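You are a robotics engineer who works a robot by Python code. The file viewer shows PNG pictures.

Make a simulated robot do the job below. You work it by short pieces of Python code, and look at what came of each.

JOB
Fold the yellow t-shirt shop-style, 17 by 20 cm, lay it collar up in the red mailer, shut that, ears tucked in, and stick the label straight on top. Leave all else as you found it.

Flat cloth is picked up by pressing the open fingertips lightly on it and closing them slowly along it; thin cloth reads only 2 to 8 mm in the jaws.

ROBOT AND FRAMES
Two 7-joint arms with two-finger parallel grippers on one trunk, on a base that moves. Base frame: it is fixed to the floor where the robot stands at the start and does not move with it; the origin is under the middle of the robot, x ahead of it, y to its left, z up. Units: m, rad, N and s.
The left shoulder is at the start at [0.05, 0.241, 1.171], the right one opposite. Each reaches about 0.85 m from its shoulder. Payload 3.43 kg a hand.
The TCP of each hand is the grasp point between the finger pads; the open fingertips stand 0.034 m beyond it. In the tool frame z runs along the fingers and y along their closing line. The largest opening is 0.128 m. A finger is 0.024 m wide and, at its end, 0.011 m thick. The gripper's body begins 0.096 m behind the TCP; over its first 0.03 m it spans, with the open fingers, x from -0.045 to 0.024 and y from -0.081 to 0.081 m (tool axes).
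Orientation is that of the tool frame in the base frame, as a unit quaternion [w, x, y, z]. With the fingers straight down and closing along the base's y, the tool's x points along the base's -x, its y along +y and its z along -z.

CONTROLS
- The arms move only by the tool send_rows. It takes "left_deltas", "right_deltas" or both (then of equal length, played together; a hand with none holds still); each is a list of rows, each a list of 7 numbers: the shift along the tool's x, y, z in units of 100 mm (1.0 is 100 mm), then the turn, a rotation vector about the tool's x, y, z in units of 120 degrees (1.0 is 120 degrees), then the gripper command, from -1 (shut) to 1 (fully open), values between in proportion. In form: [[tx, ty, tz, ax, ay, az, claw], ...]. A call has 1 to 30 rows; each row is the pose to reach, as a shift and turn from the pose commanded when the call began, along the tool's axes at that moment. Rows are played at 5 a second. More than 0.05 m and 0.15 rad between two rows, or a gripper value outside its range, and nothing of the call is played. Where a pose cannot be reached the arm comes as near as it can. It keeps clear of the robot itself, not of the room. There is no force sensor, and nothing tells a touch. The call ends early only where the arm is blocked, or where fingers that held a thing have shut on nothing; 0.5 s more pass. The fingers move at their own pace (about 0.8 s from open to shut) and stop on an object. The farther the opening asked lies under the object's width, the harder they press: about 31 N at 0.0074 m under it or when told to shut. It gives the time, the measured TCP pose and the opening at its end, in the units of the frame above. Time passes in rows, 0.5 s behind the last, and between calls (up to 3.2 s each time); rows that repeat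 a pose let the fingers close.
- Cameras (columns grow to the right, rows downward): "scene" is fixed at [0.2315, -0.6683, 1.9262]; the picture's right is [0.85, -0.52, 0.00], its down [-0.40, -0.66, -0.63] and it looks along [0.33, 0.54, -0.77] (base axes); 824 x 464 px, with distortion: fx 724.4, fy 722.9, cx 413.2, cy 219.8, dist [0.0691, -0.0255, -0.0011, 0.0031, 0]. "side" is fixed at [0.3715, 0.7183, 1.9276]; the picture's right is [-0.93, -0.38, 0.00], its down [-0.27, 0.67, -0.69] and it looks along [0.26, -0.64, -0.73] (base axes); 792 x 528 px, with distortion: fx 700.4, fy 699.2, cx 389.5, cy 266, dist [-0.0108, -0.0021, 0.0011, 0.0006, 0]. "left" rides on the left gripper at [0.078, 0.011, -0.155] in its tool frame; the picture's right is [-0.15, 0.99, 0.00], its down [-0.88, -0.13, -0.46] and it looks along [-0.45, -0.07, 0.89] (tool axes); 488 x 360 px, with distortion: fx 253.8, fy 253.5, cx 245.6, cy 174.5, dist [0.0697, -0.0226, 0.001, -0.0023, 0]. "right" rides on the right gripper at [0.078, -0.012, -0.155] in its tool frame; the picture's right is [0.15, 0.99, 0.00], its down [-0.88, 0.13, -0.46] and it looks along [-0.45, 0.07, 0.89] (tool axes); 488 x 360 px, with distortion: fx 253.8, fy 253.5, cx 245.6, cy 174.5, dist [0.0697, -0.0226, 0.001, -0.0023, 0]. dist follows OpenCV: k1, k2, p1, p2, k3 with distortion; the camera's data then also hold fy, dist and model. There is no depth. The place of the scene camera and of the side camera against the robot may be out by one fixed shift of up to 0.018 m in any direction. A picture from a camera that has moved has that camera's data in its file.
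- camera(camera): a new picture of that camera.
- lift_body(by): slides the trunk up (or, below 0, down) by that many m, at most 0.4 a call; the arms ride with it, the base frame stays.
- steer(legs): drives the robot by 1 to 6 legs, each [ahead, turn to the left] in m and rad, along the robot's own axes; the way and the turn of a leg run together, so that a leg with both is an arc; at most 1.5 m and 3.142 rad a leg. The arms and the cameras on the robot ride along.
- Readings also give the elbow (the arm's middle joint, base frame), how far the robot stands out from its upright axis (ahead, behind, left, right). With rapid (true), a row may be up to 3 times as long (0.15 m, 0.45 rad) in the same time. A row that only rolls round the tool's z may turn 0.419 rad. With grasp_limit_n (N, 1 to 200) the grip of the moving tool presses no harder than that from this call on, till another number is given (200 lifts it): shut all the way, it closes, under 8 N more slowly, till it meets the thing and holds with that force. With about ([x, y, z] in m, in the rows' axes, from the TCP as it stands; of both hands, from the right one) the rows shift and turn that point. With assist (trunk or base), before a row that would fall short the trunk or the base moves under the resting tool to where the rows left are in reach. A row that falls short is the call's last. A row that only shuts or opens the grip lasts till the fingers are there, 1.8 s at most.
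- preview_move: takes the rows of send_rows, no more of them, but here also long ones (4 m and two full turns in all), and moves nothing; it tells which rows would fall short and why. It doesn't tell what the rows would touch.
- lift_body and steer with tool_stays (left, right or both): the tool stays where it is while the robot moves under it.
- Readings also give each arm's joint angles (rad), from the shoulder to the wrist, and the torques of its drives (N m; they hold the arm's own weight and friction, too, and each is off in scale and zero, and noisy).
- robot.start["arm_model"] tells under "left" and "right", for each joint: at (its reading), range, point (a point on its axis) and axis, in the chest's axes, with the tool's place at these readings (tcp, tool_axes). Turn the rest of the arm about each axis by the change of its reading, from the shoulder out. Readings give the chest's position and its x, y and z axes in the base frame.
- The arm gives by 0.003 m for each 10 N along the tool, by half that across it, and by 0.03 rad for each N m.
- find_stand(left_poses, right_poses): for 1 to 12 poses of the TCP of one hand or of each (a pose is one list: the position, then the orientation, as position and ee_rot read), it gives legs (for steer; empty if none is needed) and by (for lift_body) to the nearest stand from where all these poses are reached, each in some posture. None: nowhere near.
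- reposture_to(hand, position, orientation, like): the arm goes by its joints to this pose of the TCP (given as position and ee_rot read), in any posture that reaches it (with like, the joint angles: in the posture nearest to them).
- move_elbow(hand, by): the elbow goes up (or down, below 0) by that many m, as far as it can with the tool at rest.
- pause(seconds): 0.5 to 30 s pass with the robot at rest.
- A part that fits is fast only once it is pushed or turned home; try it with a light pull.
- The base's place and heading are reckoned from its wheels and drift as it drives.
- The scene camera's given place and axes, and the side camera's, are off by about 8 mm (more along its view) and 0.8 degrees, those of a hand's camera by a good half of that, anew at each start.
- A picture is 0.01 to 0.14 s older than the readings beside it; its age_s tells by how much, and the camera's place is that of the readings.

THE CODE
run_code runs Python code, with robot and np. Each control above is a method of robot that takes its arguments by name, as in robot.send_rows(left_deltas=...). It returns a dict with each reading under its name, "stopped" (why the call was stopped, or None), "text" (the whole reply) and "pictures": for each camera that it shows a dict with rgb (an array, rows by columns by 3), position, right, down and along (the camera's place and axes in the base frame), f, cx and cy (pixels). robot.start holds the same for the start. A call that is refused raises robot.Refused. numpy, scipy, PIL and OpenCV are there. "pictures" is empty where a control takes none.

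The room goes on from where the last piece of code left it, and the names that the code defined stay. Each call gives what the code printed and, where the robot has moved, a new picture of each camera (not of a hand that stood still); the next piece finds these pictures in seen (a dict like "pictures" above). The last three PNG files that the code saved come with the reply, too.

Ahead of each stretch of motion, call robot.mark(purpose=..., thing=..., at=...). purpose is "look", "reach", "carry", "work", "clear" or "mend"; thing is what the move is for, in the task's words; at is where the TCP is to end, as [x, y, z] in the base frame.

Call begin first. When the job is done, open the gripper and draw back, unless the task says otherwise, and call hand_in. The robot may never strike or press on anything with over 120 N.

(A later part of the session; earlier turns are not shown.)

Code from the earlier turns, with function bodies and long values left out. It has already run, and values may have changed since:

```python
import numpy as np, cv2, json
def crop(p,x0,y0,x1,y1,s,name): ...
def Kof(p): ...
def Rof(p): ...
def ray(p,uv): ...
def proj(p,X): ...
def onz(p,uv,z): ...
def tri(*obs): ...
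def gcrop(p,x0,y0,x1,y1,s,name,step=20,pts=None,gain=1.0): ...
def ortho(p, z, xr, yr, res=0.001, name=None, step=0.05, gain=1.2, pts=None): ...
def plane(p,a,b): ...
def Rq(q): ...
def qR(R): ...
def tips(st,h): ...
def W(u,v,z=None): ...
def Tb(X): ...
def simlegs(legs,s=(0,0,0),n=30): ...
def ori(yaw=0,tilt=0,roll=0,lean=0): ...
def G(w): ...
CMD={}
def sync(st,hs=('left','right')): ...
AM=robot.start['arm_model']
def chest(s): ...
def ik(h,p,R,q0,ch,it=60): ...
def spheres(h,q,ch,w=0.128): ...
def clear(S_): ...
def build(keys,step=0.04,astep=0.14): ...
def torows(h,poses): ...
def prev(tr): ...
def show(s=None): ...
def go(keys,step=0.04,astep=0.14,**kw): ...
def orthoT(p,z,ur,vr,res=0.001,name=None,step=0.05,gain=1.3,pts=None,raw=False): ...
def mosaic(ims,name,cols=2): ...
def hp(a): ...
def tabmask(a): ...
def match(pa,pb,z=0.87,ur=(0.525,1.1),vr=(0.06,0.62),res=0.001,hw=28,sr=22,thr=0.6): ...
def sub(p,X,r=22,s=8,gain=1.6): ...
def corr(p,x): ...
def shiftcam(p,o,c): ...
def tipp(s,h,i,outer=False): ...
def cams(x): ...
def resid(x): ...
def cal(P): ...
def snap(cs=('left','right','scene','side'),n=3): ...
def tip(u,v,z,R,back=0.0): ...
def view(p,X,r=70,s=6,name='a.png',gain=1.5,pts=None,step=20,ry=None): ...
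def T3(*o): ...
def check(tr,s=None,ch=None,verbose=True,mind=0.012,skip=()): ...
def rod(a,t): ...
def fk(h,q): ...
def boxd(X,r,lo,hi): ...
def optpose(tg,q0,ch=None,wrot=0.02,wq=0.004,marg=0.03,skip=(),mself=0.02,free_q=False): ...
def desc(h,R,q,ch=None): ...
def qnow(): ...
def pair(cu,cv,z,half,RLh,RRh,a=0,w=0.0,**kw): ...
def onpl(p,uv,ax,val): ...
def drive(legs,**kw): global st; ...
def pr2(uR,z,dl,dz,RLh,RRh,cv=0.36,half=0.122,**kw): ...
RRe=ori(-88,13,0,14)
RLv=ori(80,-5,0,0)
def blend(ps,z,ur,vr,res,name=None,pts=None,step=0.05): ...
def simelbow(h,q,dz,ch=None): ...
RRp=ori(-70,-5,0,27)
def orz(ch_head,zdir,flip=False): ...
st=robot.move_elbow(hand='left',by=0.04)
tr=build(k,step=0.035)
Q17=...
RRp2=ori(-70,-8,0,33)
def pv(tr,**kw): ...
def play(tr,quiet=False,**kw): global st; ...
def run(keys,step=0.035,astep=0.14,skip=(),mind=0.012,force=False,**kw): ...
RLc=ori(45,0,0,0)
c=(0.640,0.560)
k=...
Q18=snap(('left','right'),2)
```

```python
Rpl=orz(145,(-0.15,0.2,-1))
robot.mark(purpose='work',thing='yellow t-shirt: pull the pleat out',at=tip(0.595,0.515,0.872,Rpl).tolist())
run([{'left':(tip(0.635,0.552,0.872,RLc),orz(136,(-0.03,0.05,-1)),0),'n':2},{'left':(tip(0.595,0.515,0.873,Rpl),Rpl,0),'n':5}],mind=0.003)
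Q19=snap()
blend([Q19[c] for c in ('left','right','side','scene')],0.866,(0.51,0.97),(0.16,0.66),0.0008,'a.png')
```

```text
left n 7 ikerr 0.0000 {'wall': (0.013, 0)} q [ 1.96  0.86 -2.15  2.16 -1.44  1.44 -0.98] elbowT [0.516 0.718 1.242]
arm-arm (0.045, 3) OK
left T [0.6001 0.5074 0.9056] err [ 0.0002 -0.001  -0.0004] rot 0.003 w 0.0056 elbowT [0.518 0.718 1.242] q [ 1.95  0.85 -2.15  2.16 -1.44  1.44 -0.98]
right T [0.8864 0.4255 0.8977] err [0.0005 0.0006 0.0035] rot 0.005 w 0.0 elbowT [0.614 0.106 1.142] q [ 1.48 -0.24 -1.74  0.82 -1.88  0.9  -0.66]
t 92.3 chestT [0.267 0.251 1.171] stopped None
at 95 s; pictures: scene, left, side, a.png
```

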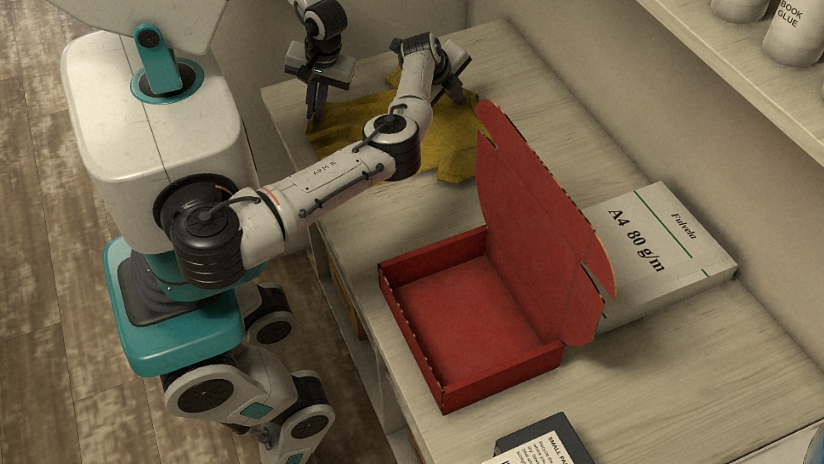

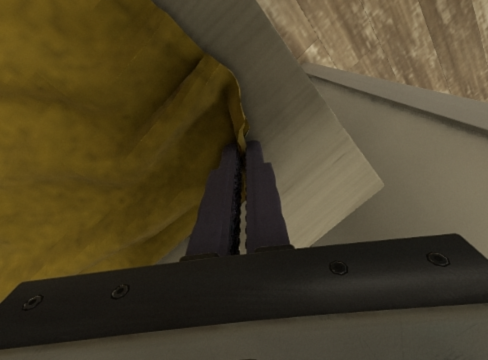

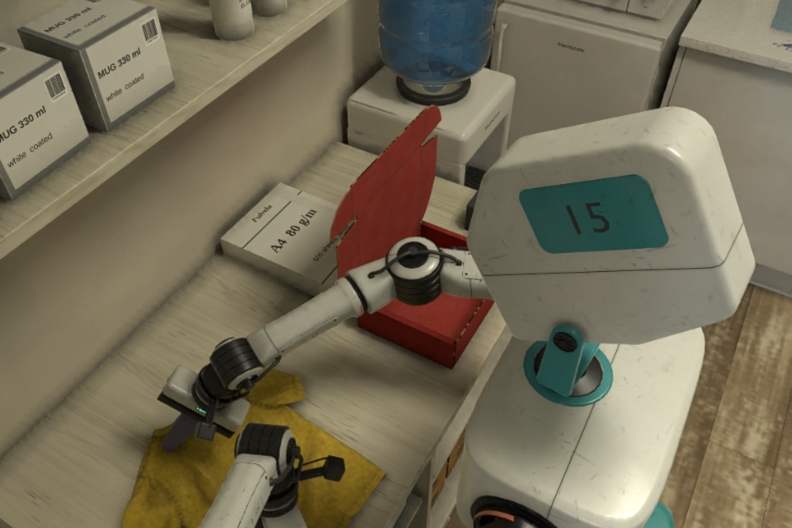

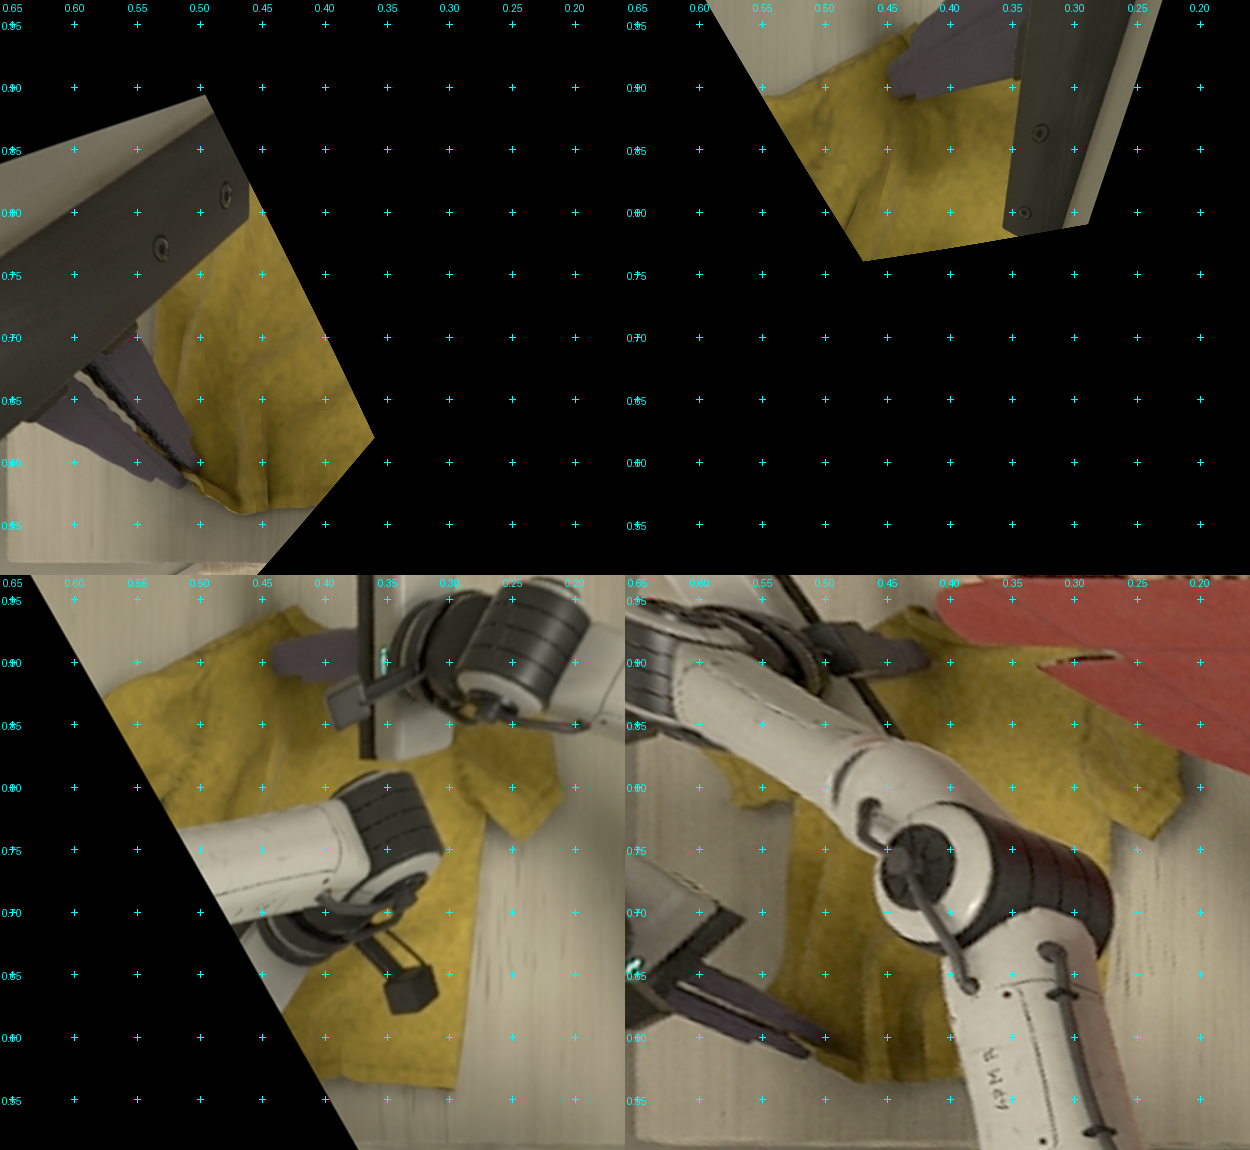

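```python
RRh=ori(-3,0,0,0); RLh=orz(125,(-0.12,0.08,-1))
k=[{'right':(tip(0.89,0.42,0.92,RRp2),ori(-66,-6,0,28),0.01)},
   {'right':(tip(0.74,0.30,0.945,RRp2),ori(-40,0,0,10),0.03),'left':(tip(0.595,0.517,0.873,RLh),RLh,0)},
   {'right':(tip(0.58,0.30,0.905,RRh),RRh,0.03)}]
robot.mark(purpose='reach',thing='right hem corner of the yellow t-shirt',at=tip(0.575,0.305,0.861,RRh).tolist())
run(k,mind=0.003)
Q20=snap()
blend([Q20[c] for c in ('left','right','side','scene')],0.866,(0.51,0.97),(0.16,0.66),0.0008,'a.png')
```

```text
left n 13 ikerr 0.0000 {'wall': (0.035, 12)} q [ 1.96  0.99 -2.13  2.19 -1.46  1.39 -1.43] elbowT [0.486 0.745 1.231]
right n 13 ikerr 0.0001 {'lid': (0.032, 5)} q [ 1.69  0.09 -1.66  1.89 -1.48  1.46 -1.29] elbowT [0.628 0.005 1.207]
arm-arm (0.042, 12) OK
left T [0.5998 0.5141 0.9065] err [ 0.0008 -0.0002 -0.0002] rot 0.005 w 0.0054 elbowT [0.487 0.745 1.229] q [ 1.94  0.99 -2.12  2.19 -1.46  1.4  -1.42]
right T [0.5809 0.2991 0.9395] err [ 0.0009 -0.0009  0.0005] rot 0.004 w 0.03 elbowT [0.629 0.003 1.204] q [ 1.68  0.1  -1.65  1.9  -1.49  1.47 -1.29]
t 97.8 chestT [0.268 0.251 1.171] stopped None
at 98 s; pictures: scene, right, left, side, a.png
```

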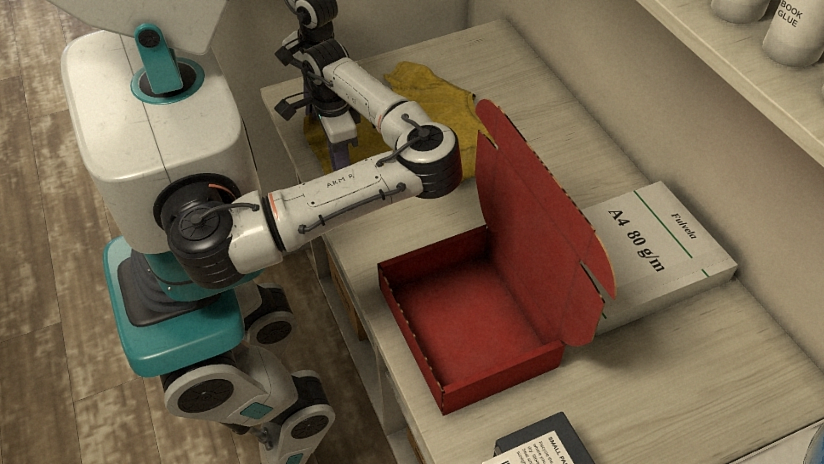

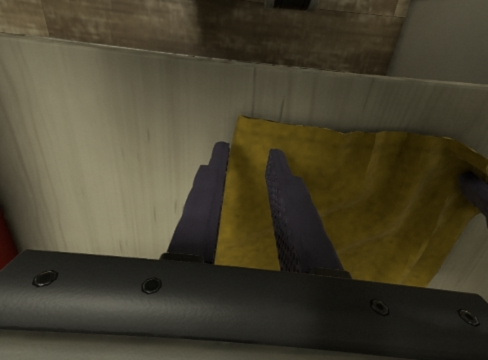

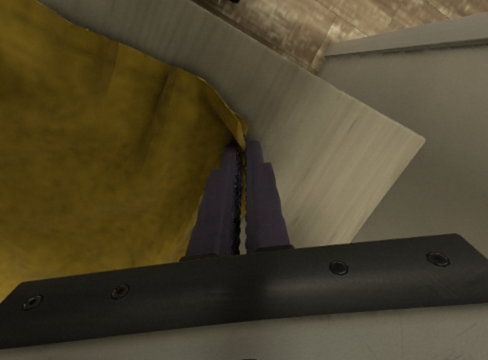

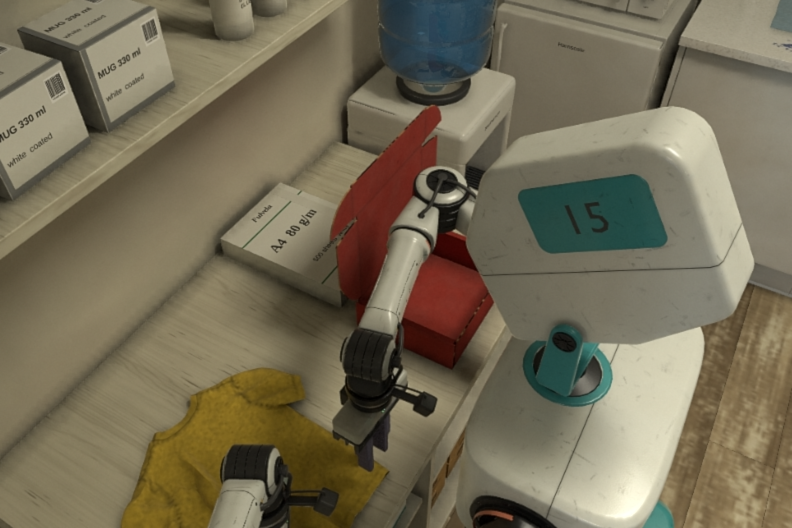

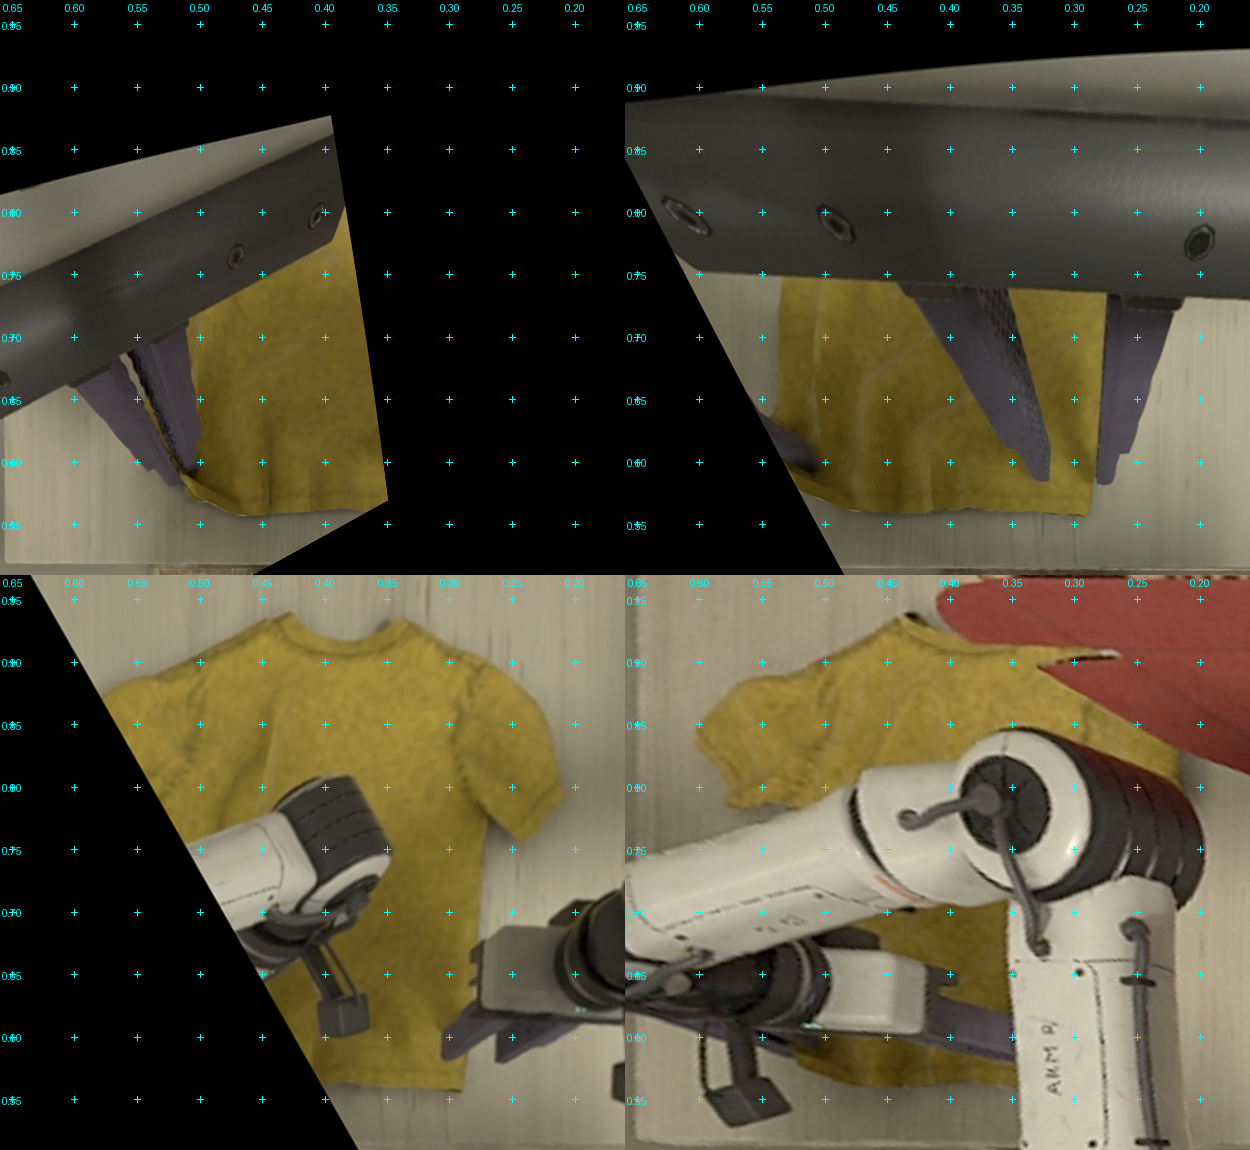

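```python
c=(0.574,0.298)
k=[{'right':(tip(*c,0.875,RRh),RRh,0.03)},{'right':(tip(*c,0.8612,RRh),RRh,0.03),'n':2},{'right':(tip(*c,0.8608,RRh),RRh,0.03),'n':1},
   {'right':(tip(c[0],c[1]-0.002,0.861,RRh),RRh,0.0),'n':6}]
if run(k,mind=0.003):
    Qa=snap(('right',),1); view(Qa['right'],W(*c,0.86),90,4,'a.png',gain=1.7)
    if st['right_grip_width']>0.001:
        robot.mark(purpose='work',thing='yellow t-shirt: spread the hem',at=tip(0.572,0.275,0.87,RRh).tolist())
        run([{'right':(tip(0.574,0.292,0.869,RRh),RRh,0),'n':1},{'right':(tip(0.572,0.275,0.869,RRh),RRh,0),'left':(tip(0.594,0.508,0.871,RLh),RLh,0),'n':3}],mind=0.003)
        Q21=snap()
        blend([Q21[c] for c in ('left','right','side','scene')],0.866,(0.51,0.97),(0.16,0.66),0.0008,'b.png')
```

```text
right n 10 ikerr 0.0001 {} q [ 1.61  0.09 -1.74  1.92 -1.59  1.4  -1.26] elbowT [0.631 0.005 1.181]
arm-arm (0.048, 0) OK
left T [0.5996 0.5142 0.9065] err [ 0.0006 -0.0001 -0.0002] rot 0.005 w 0.0054 elbowT [0.487 0.745 1.229] q [ 1.94  0.99 -2.12  2.19 -1.46  1.4  -1.42]
right T [0.5746 0.2965 0.897 ] err [0.0006 0.0005 0.002 ] rot 0.011 w 0.0028 elbowT [0.631 0.002 1.181] q [ 1.61  0.1  -1.73  1.92 -1.59  1.4  -1.26]
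t 101.6 chestT [0.268 0.251 1.171] stopped None
left n 4 ikerr 0.0000 {'wall': (0.034, 0)} q [ 1.94  0.97 -2.11  2.2  -1.46  1.38 -1.39] elbowT [0.493 0.741 1.229]
right n 4 ikerr 0.0001 {} q [ 1.63  0.16 -1.73  1.99 -1.58  1.41 -1.26] elbowT [ 0.629 -0.016  1.186]
arm-arm (0.056, 0) OK
left T [0.5985 0.5044 0.9046] err [ 0.0004 -0.0009 -0.0001] rot 0.005 w 0.0056 elbowT [0.495 0.74  1.229] q [ 1.93  0.96 -2.11  2.2  -1.46  1.38 -1.39]
right T [0.5721 0.2746 0.9035] err [ 0.0001 -0.0004  0.0005] rot 0.009 w 0.0028 elbowT [ 0.63  -0.019  1.185] q [ 1.63  0.17 -1.72  2.   -1.58  1.41 -1.26]
t 102.8 chestT [0.268 0.251 1.171] stopped None
at 103 s; pictures: scene, right, left, side, a.png, b.png
```

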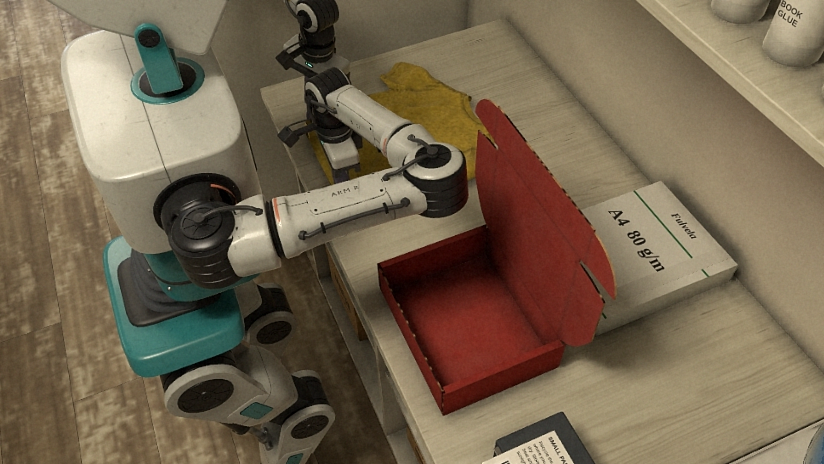

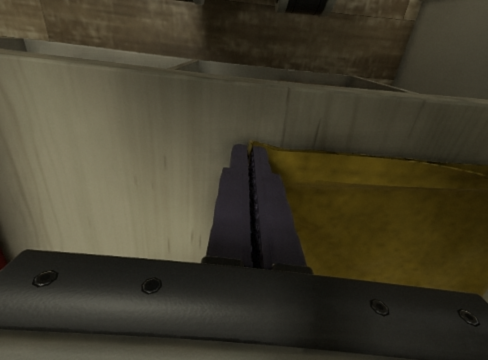

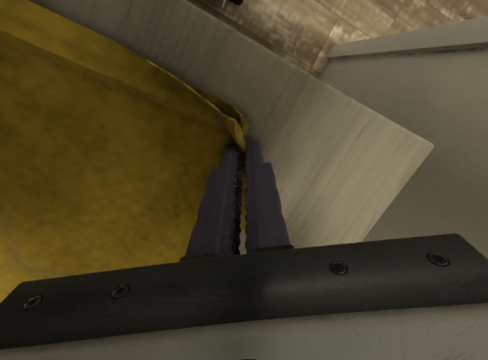

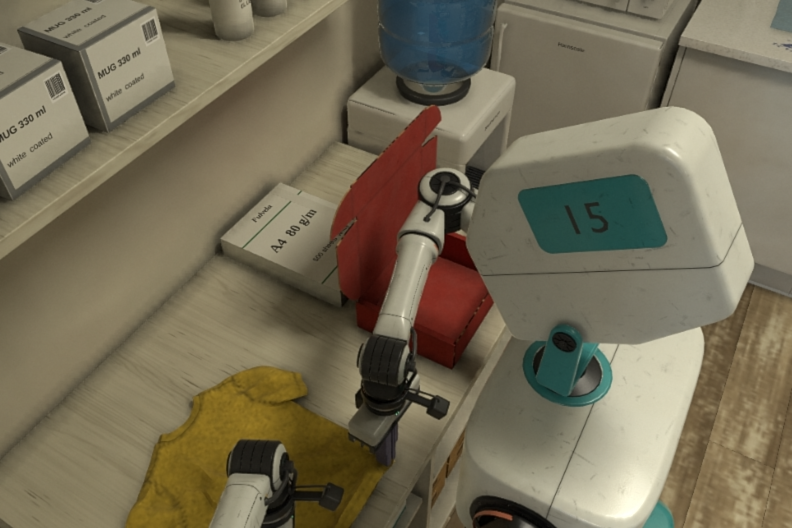

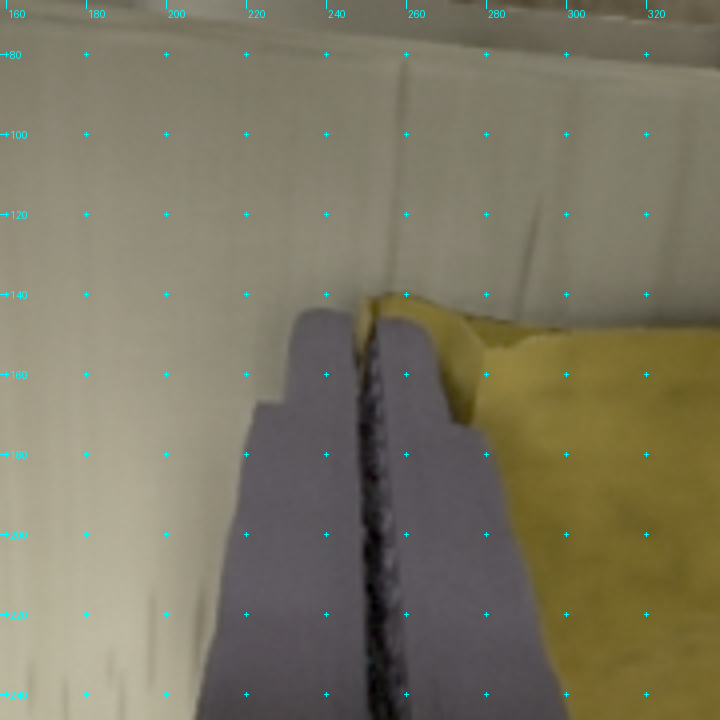

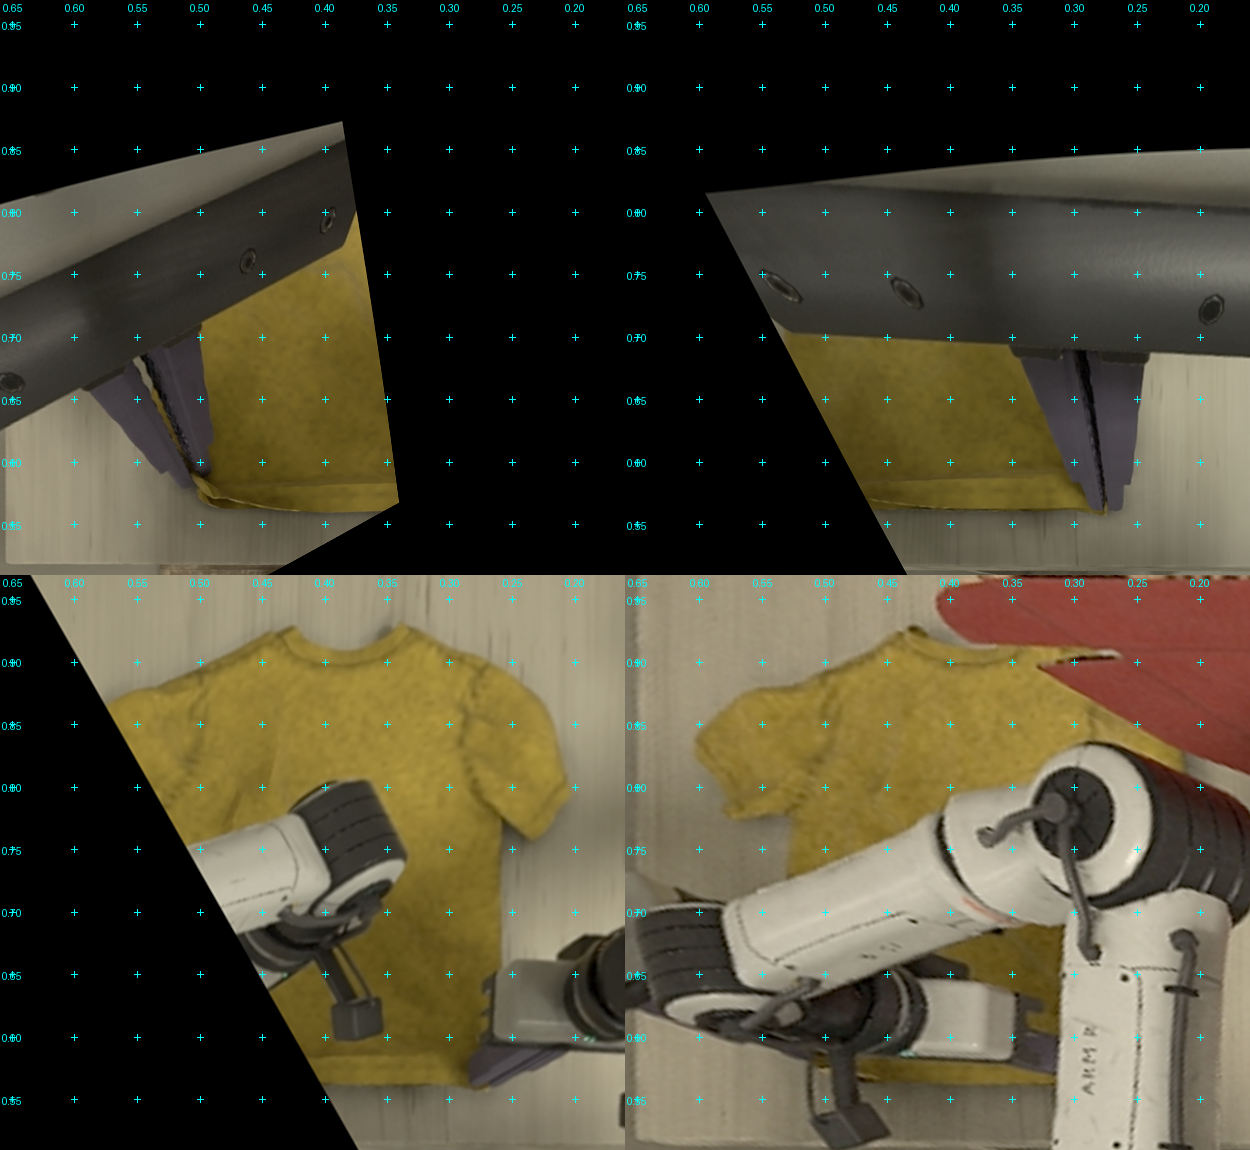

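```python
RLs=ori(-5,0,0,0)
k=[{'left':(tip(0.589,0.515,0.871,RLh),RLh,0.022),'n':3},
   {'left':(tip(0.576,0.532,0.877,RLh),orz(125,(-0.15,0.14,-1)),0.03),'n':2},
   {'left':(tip(0.585,0.53,0.925,RLh),orz(122,(-0.15,0.14,-1)),0.035),'n':2},
   {'left':(tip(0.76,0.46,0.955,RLs),ori(10,0,0,0),0.04)},
   {'left':(tip(0.82,0.228,0.92,RLs),RLs,0.04)}]
robot.mark(purpose='reach',thing='right sleeve of the yellow t-shirt',at=tip(0.815,0.22,0.861,RLs).tolist())
run(k,mind=0.003)
Q22=snap()
blend([Q22[c] for c in ('left','right','side','scene')],0.866,(0.51,0.97),(0.14,0.64),0.0008,'b.png')
view(Q22['left'],W(0.82,0.24,0.87),100,5,'a.png',gain=1.7,ry=80)
```

```text
left n 20 ikerr 0.0001 {'lid': (0.046, 19), 'wall': (0.03, 5)} q [ 1.74 -0.08 -1.85  0.87 -1.26  1.46 -2.33] elbowT [0.62  0.451 1.217]
arm-arm (0.066, 0) OK
left T [0.8207 0.2282 0.9535] err [ 0.0007  0.0002 -0.0005] rot 0.006 w 0.0408 elbowT [0.62  0.449 1.215] q [ 1.73 -0.09 -1.84  0.85 -1.26  1.47 -2.33]
right T [0.5723 0.2748 0.9035] err [ 0.0003 -0.0002  0.0005] rot 0.008 w 0.0028 elbowT [ 0.63  -0.019  1.186] q [ 1.63  0.17 -1.72  1.99 -1.58  1.41 -1.26]
t 107.6 chestT [0.268 0.251 1.172] stopped None
at 108 s; pictures: scene, left, side, b.png, a.png
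```

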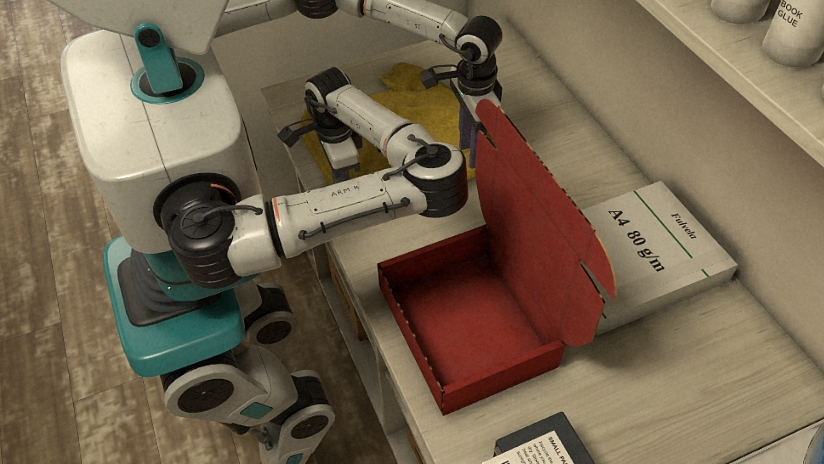

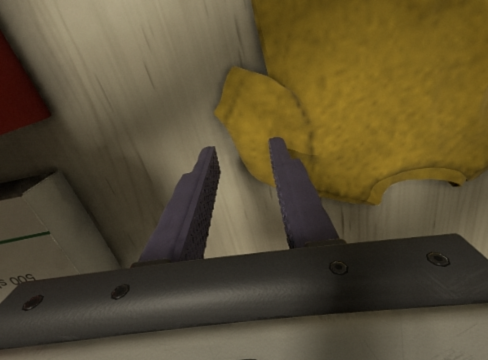

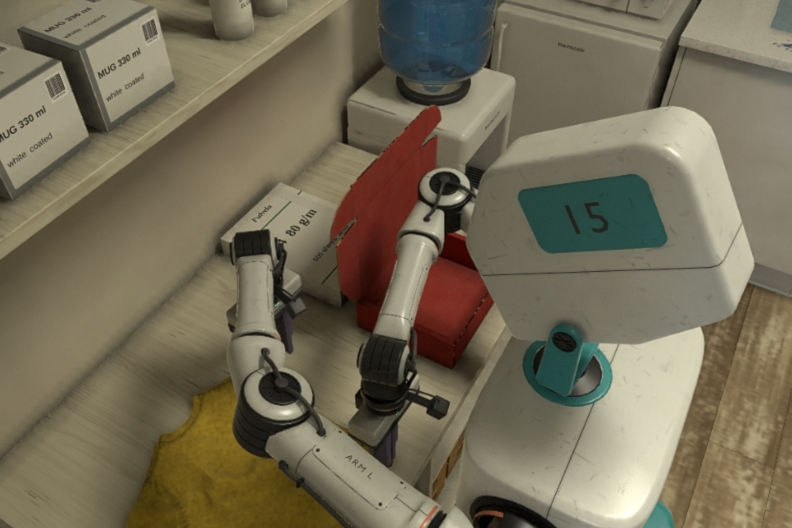

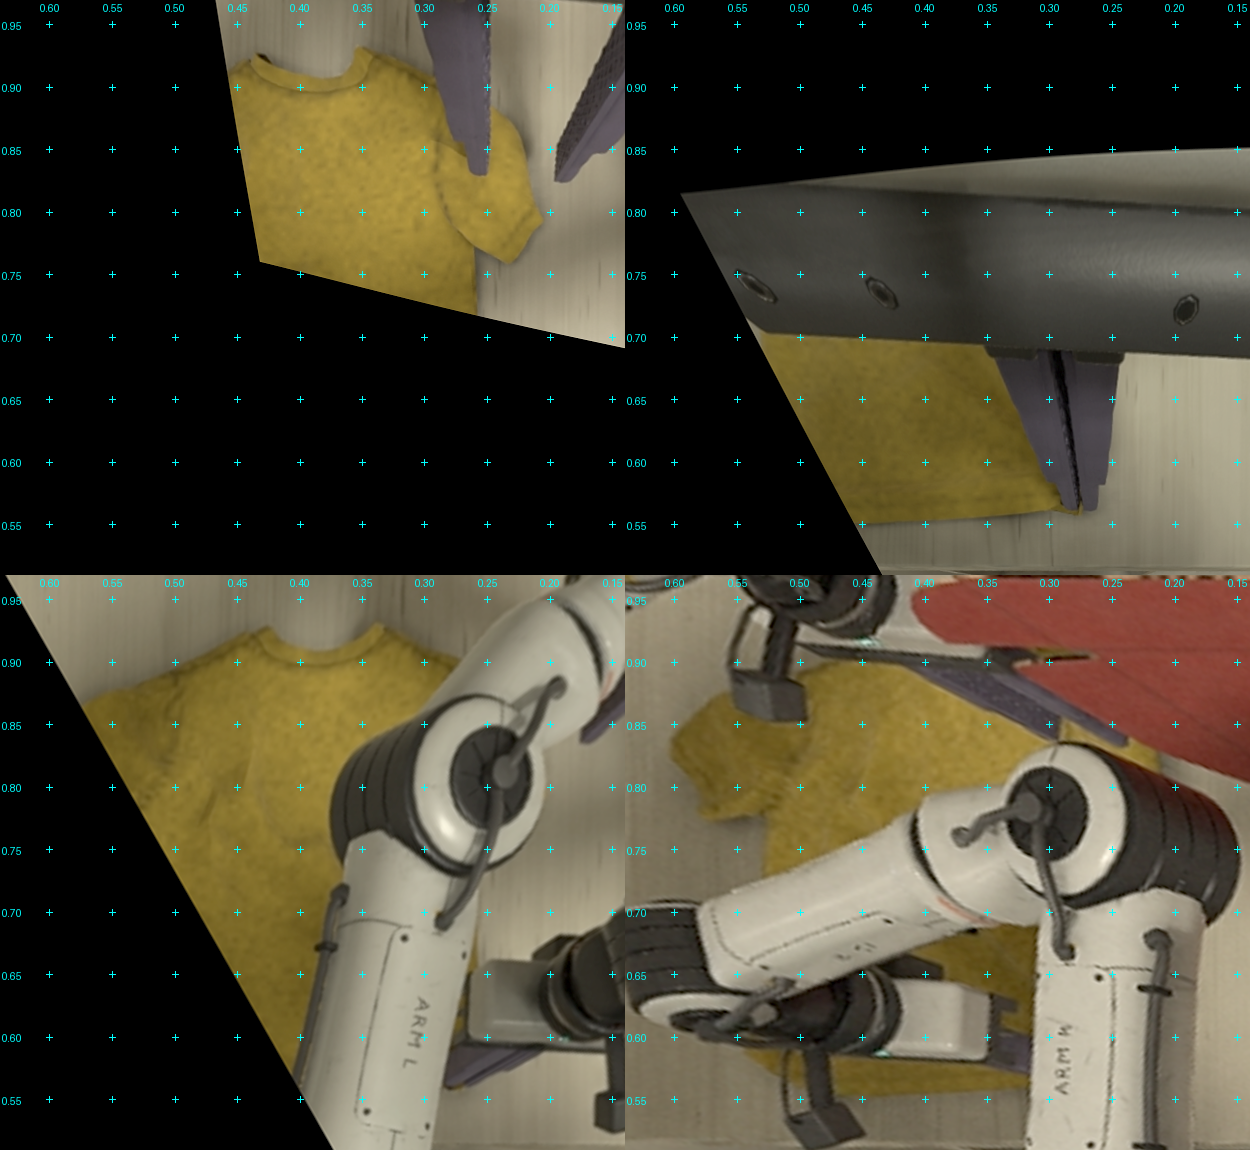

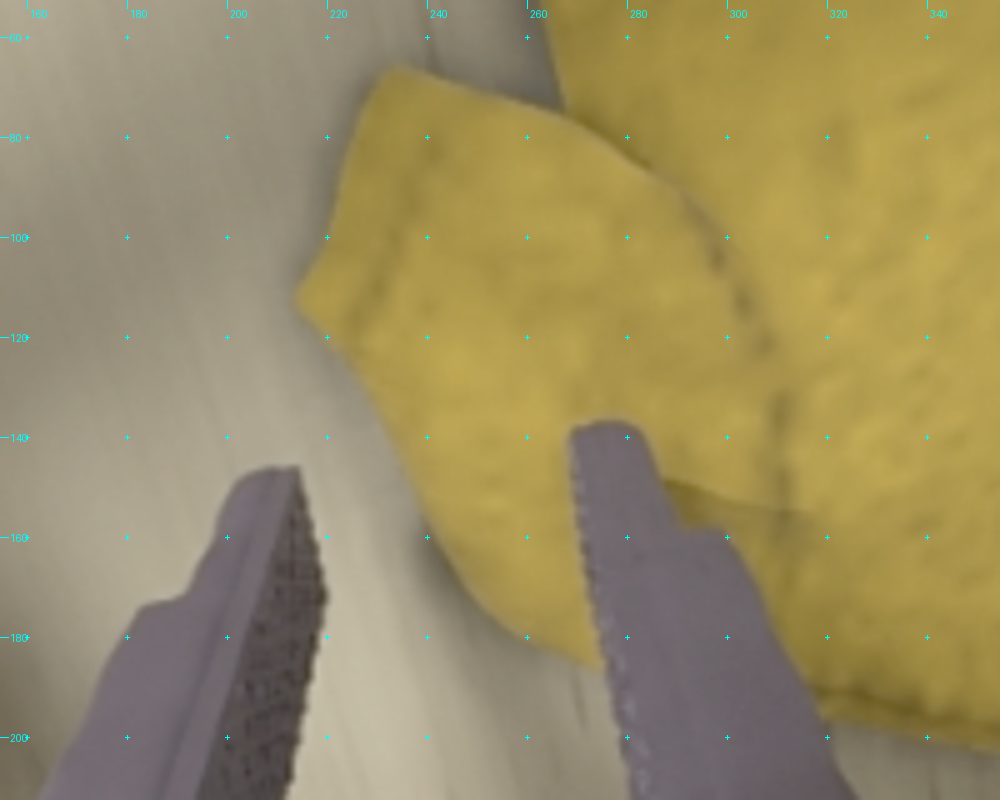

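```python
RLs=ori(-3,0,0,0); c=(0.812,0.221)
k=[{'left':(tip(*c,0.885,RLs),RLs,0.036)},{'left':(tip(*c,0.8622,RLs),RLs,0.036),'n':2},{'left':(tip(*c,0.8618,RLs),RLs,0.036),'n':1},
   {'left':(tip(c[0],c[1]-0.002,0.862,RLs),RLs,0.0),'n':7}]
if run(k) and st['left_grip_width']>0.001:
    robot.mark(purpose='work',thing='yellow t-shirt: fold the right side in',at=tip(0.84,0.385,0.88,RLs).tolist())
    k=[{'left':(tip(0.822,0.214,0.878,RLs),RLs,0),'n':2}]
    for t in np.linspace(0,1,11)[1:]:
        s=(1-np.cos(np.pi*t))/2; h=np.sin(np.pi*t)
        Rl=ori(-3-12*s,0,0,0)
        k.append({'left':(tip(0.822+0.022*s,0.214+(0.383-0.214)*s,0.878+0.003*s+0.058*h,Rl),Rl,0),
                  'right':(tip(0.572-0.002*s,0.275+(0.349-0.275)*s,0.869+0.008*s+0.028*h,RRh),RRh,0),'n':1})
    run(k)
Q23=snap()
blend([Q23[c] for c in ('left','right','side','scene')],0.868,(0.51,0.97),(0.14,0.64),0.0008,'b.png')
```

```text
left n 12 ikerr 0.0001 {'lid': (0.035, 9)} q [ 1.64 -0.1  -1.89  0.88 -1.31  1.37 -2.26] elbowT [0.622 0.445 1.187]
arm-arm (0.055, 11) OK
left T [0.8133 0.2187 0.8984] err [ 0.0013 -0.0003  0.0024] rot 0.004 w 0.0026 elbowT [0.621 0.444 1.187] q [ 1.64 -0.11 -1.88  0.87 -1.31  1.38 -2.26]
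right T [0.572  0.2748 0.9036] err [ 0.     -0.0002  0.0006] rot 0.008 w 0.0028 elbowT [ 0.63  -0.019  1.186] q [ 1.62  0.17 -1.72  1.99 -1.58  1.41 -1.26]
t 111.1 chestT [0.268 0.251 1.172] stopped None
left n 12 ikerr 0.0000 {'lid': (0.037, 0)} q [ 1.69  0.3  -1.88  1.1  -1.34  1.38 -2.65] elbowT [0.614 0.57  1.202]
right n 12 ikerr 0.0002 {} q [ 1.63 -0.07 -1.69  1.75 -1.54  1.43 -1.26] elbowT [0.627 0.056 1.187]
arm-arm (0.052, 1) OK
left T [0.8449 0.383  0.9143] err [ 0.0009 -0.     -0.0007] rot 0.005 w 0.0024 elbowT [0.615 0.569 1.201] q [ 1.69  0.3  -1.88  1.09 -1.34  1.39 -2.66]
right T [0.5701 0.3484 0.9113] err [ 0.0001 -0.0006  0.0003] rot 0.007 w 0.0028 elbowT [0.628 0.054 1.186] q [ 1.63 -0.07 -1.69  1.76 -1.54  1.44 -1.26]
t 114.1 chestT [0.268 0.251 1.171] stopped None
at 114 s; pictures: scene, right, left, side, b.png
```

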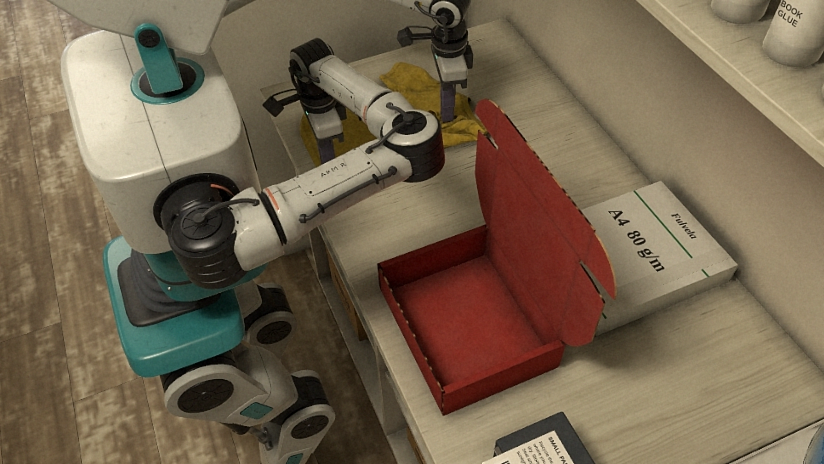

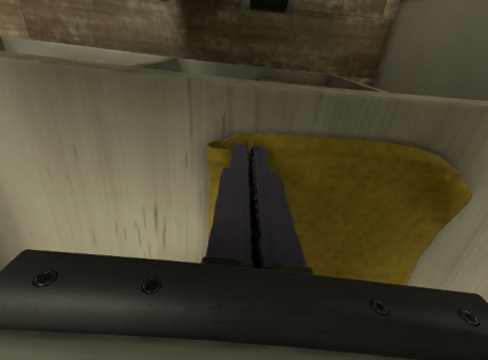

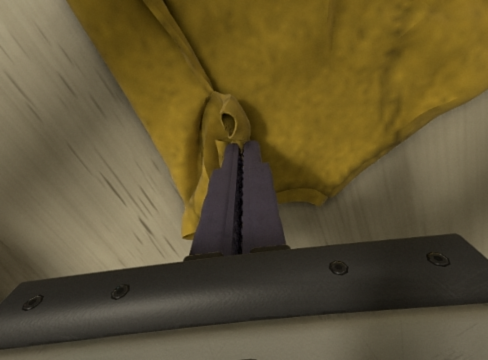

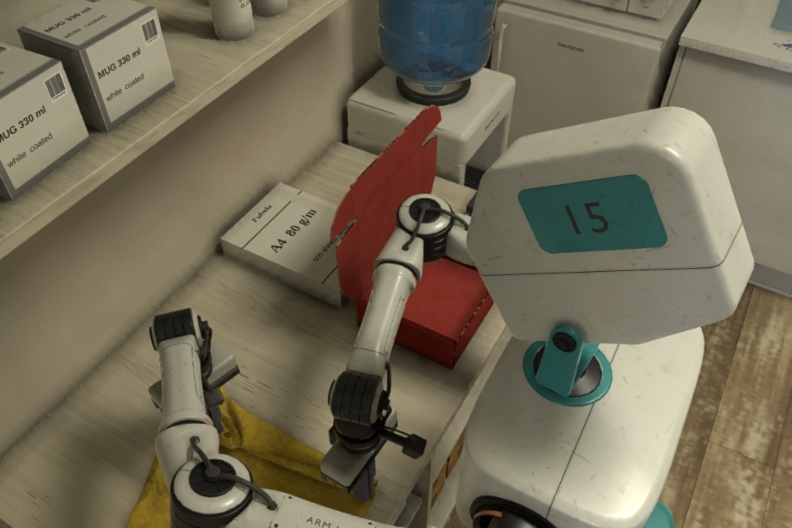

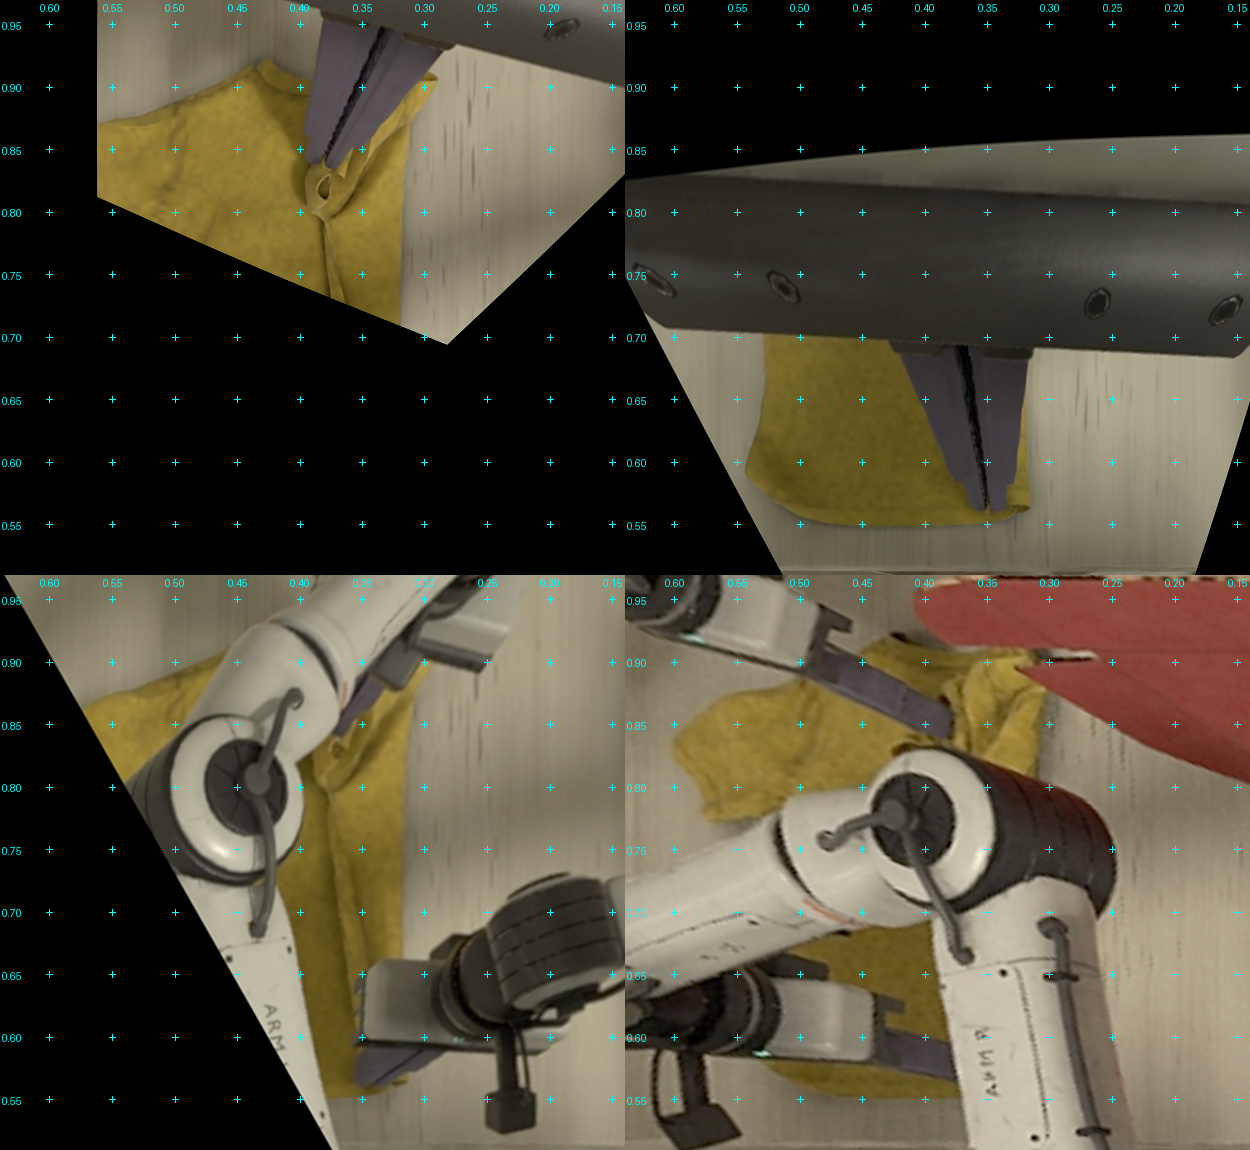

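```python
gcrop(Q23['left'],150,50,350,260,5,'a.png',gain=1.8)
gcrop(Q23['right'],190,115,488,290,4,'b.png',gain=1.9)
gcrop(Q23['scene'],410,70,510,160,8,'c.png',gain=1.6)
```

```text
at 114 s; pictures: a.png, b.png, c.png
```

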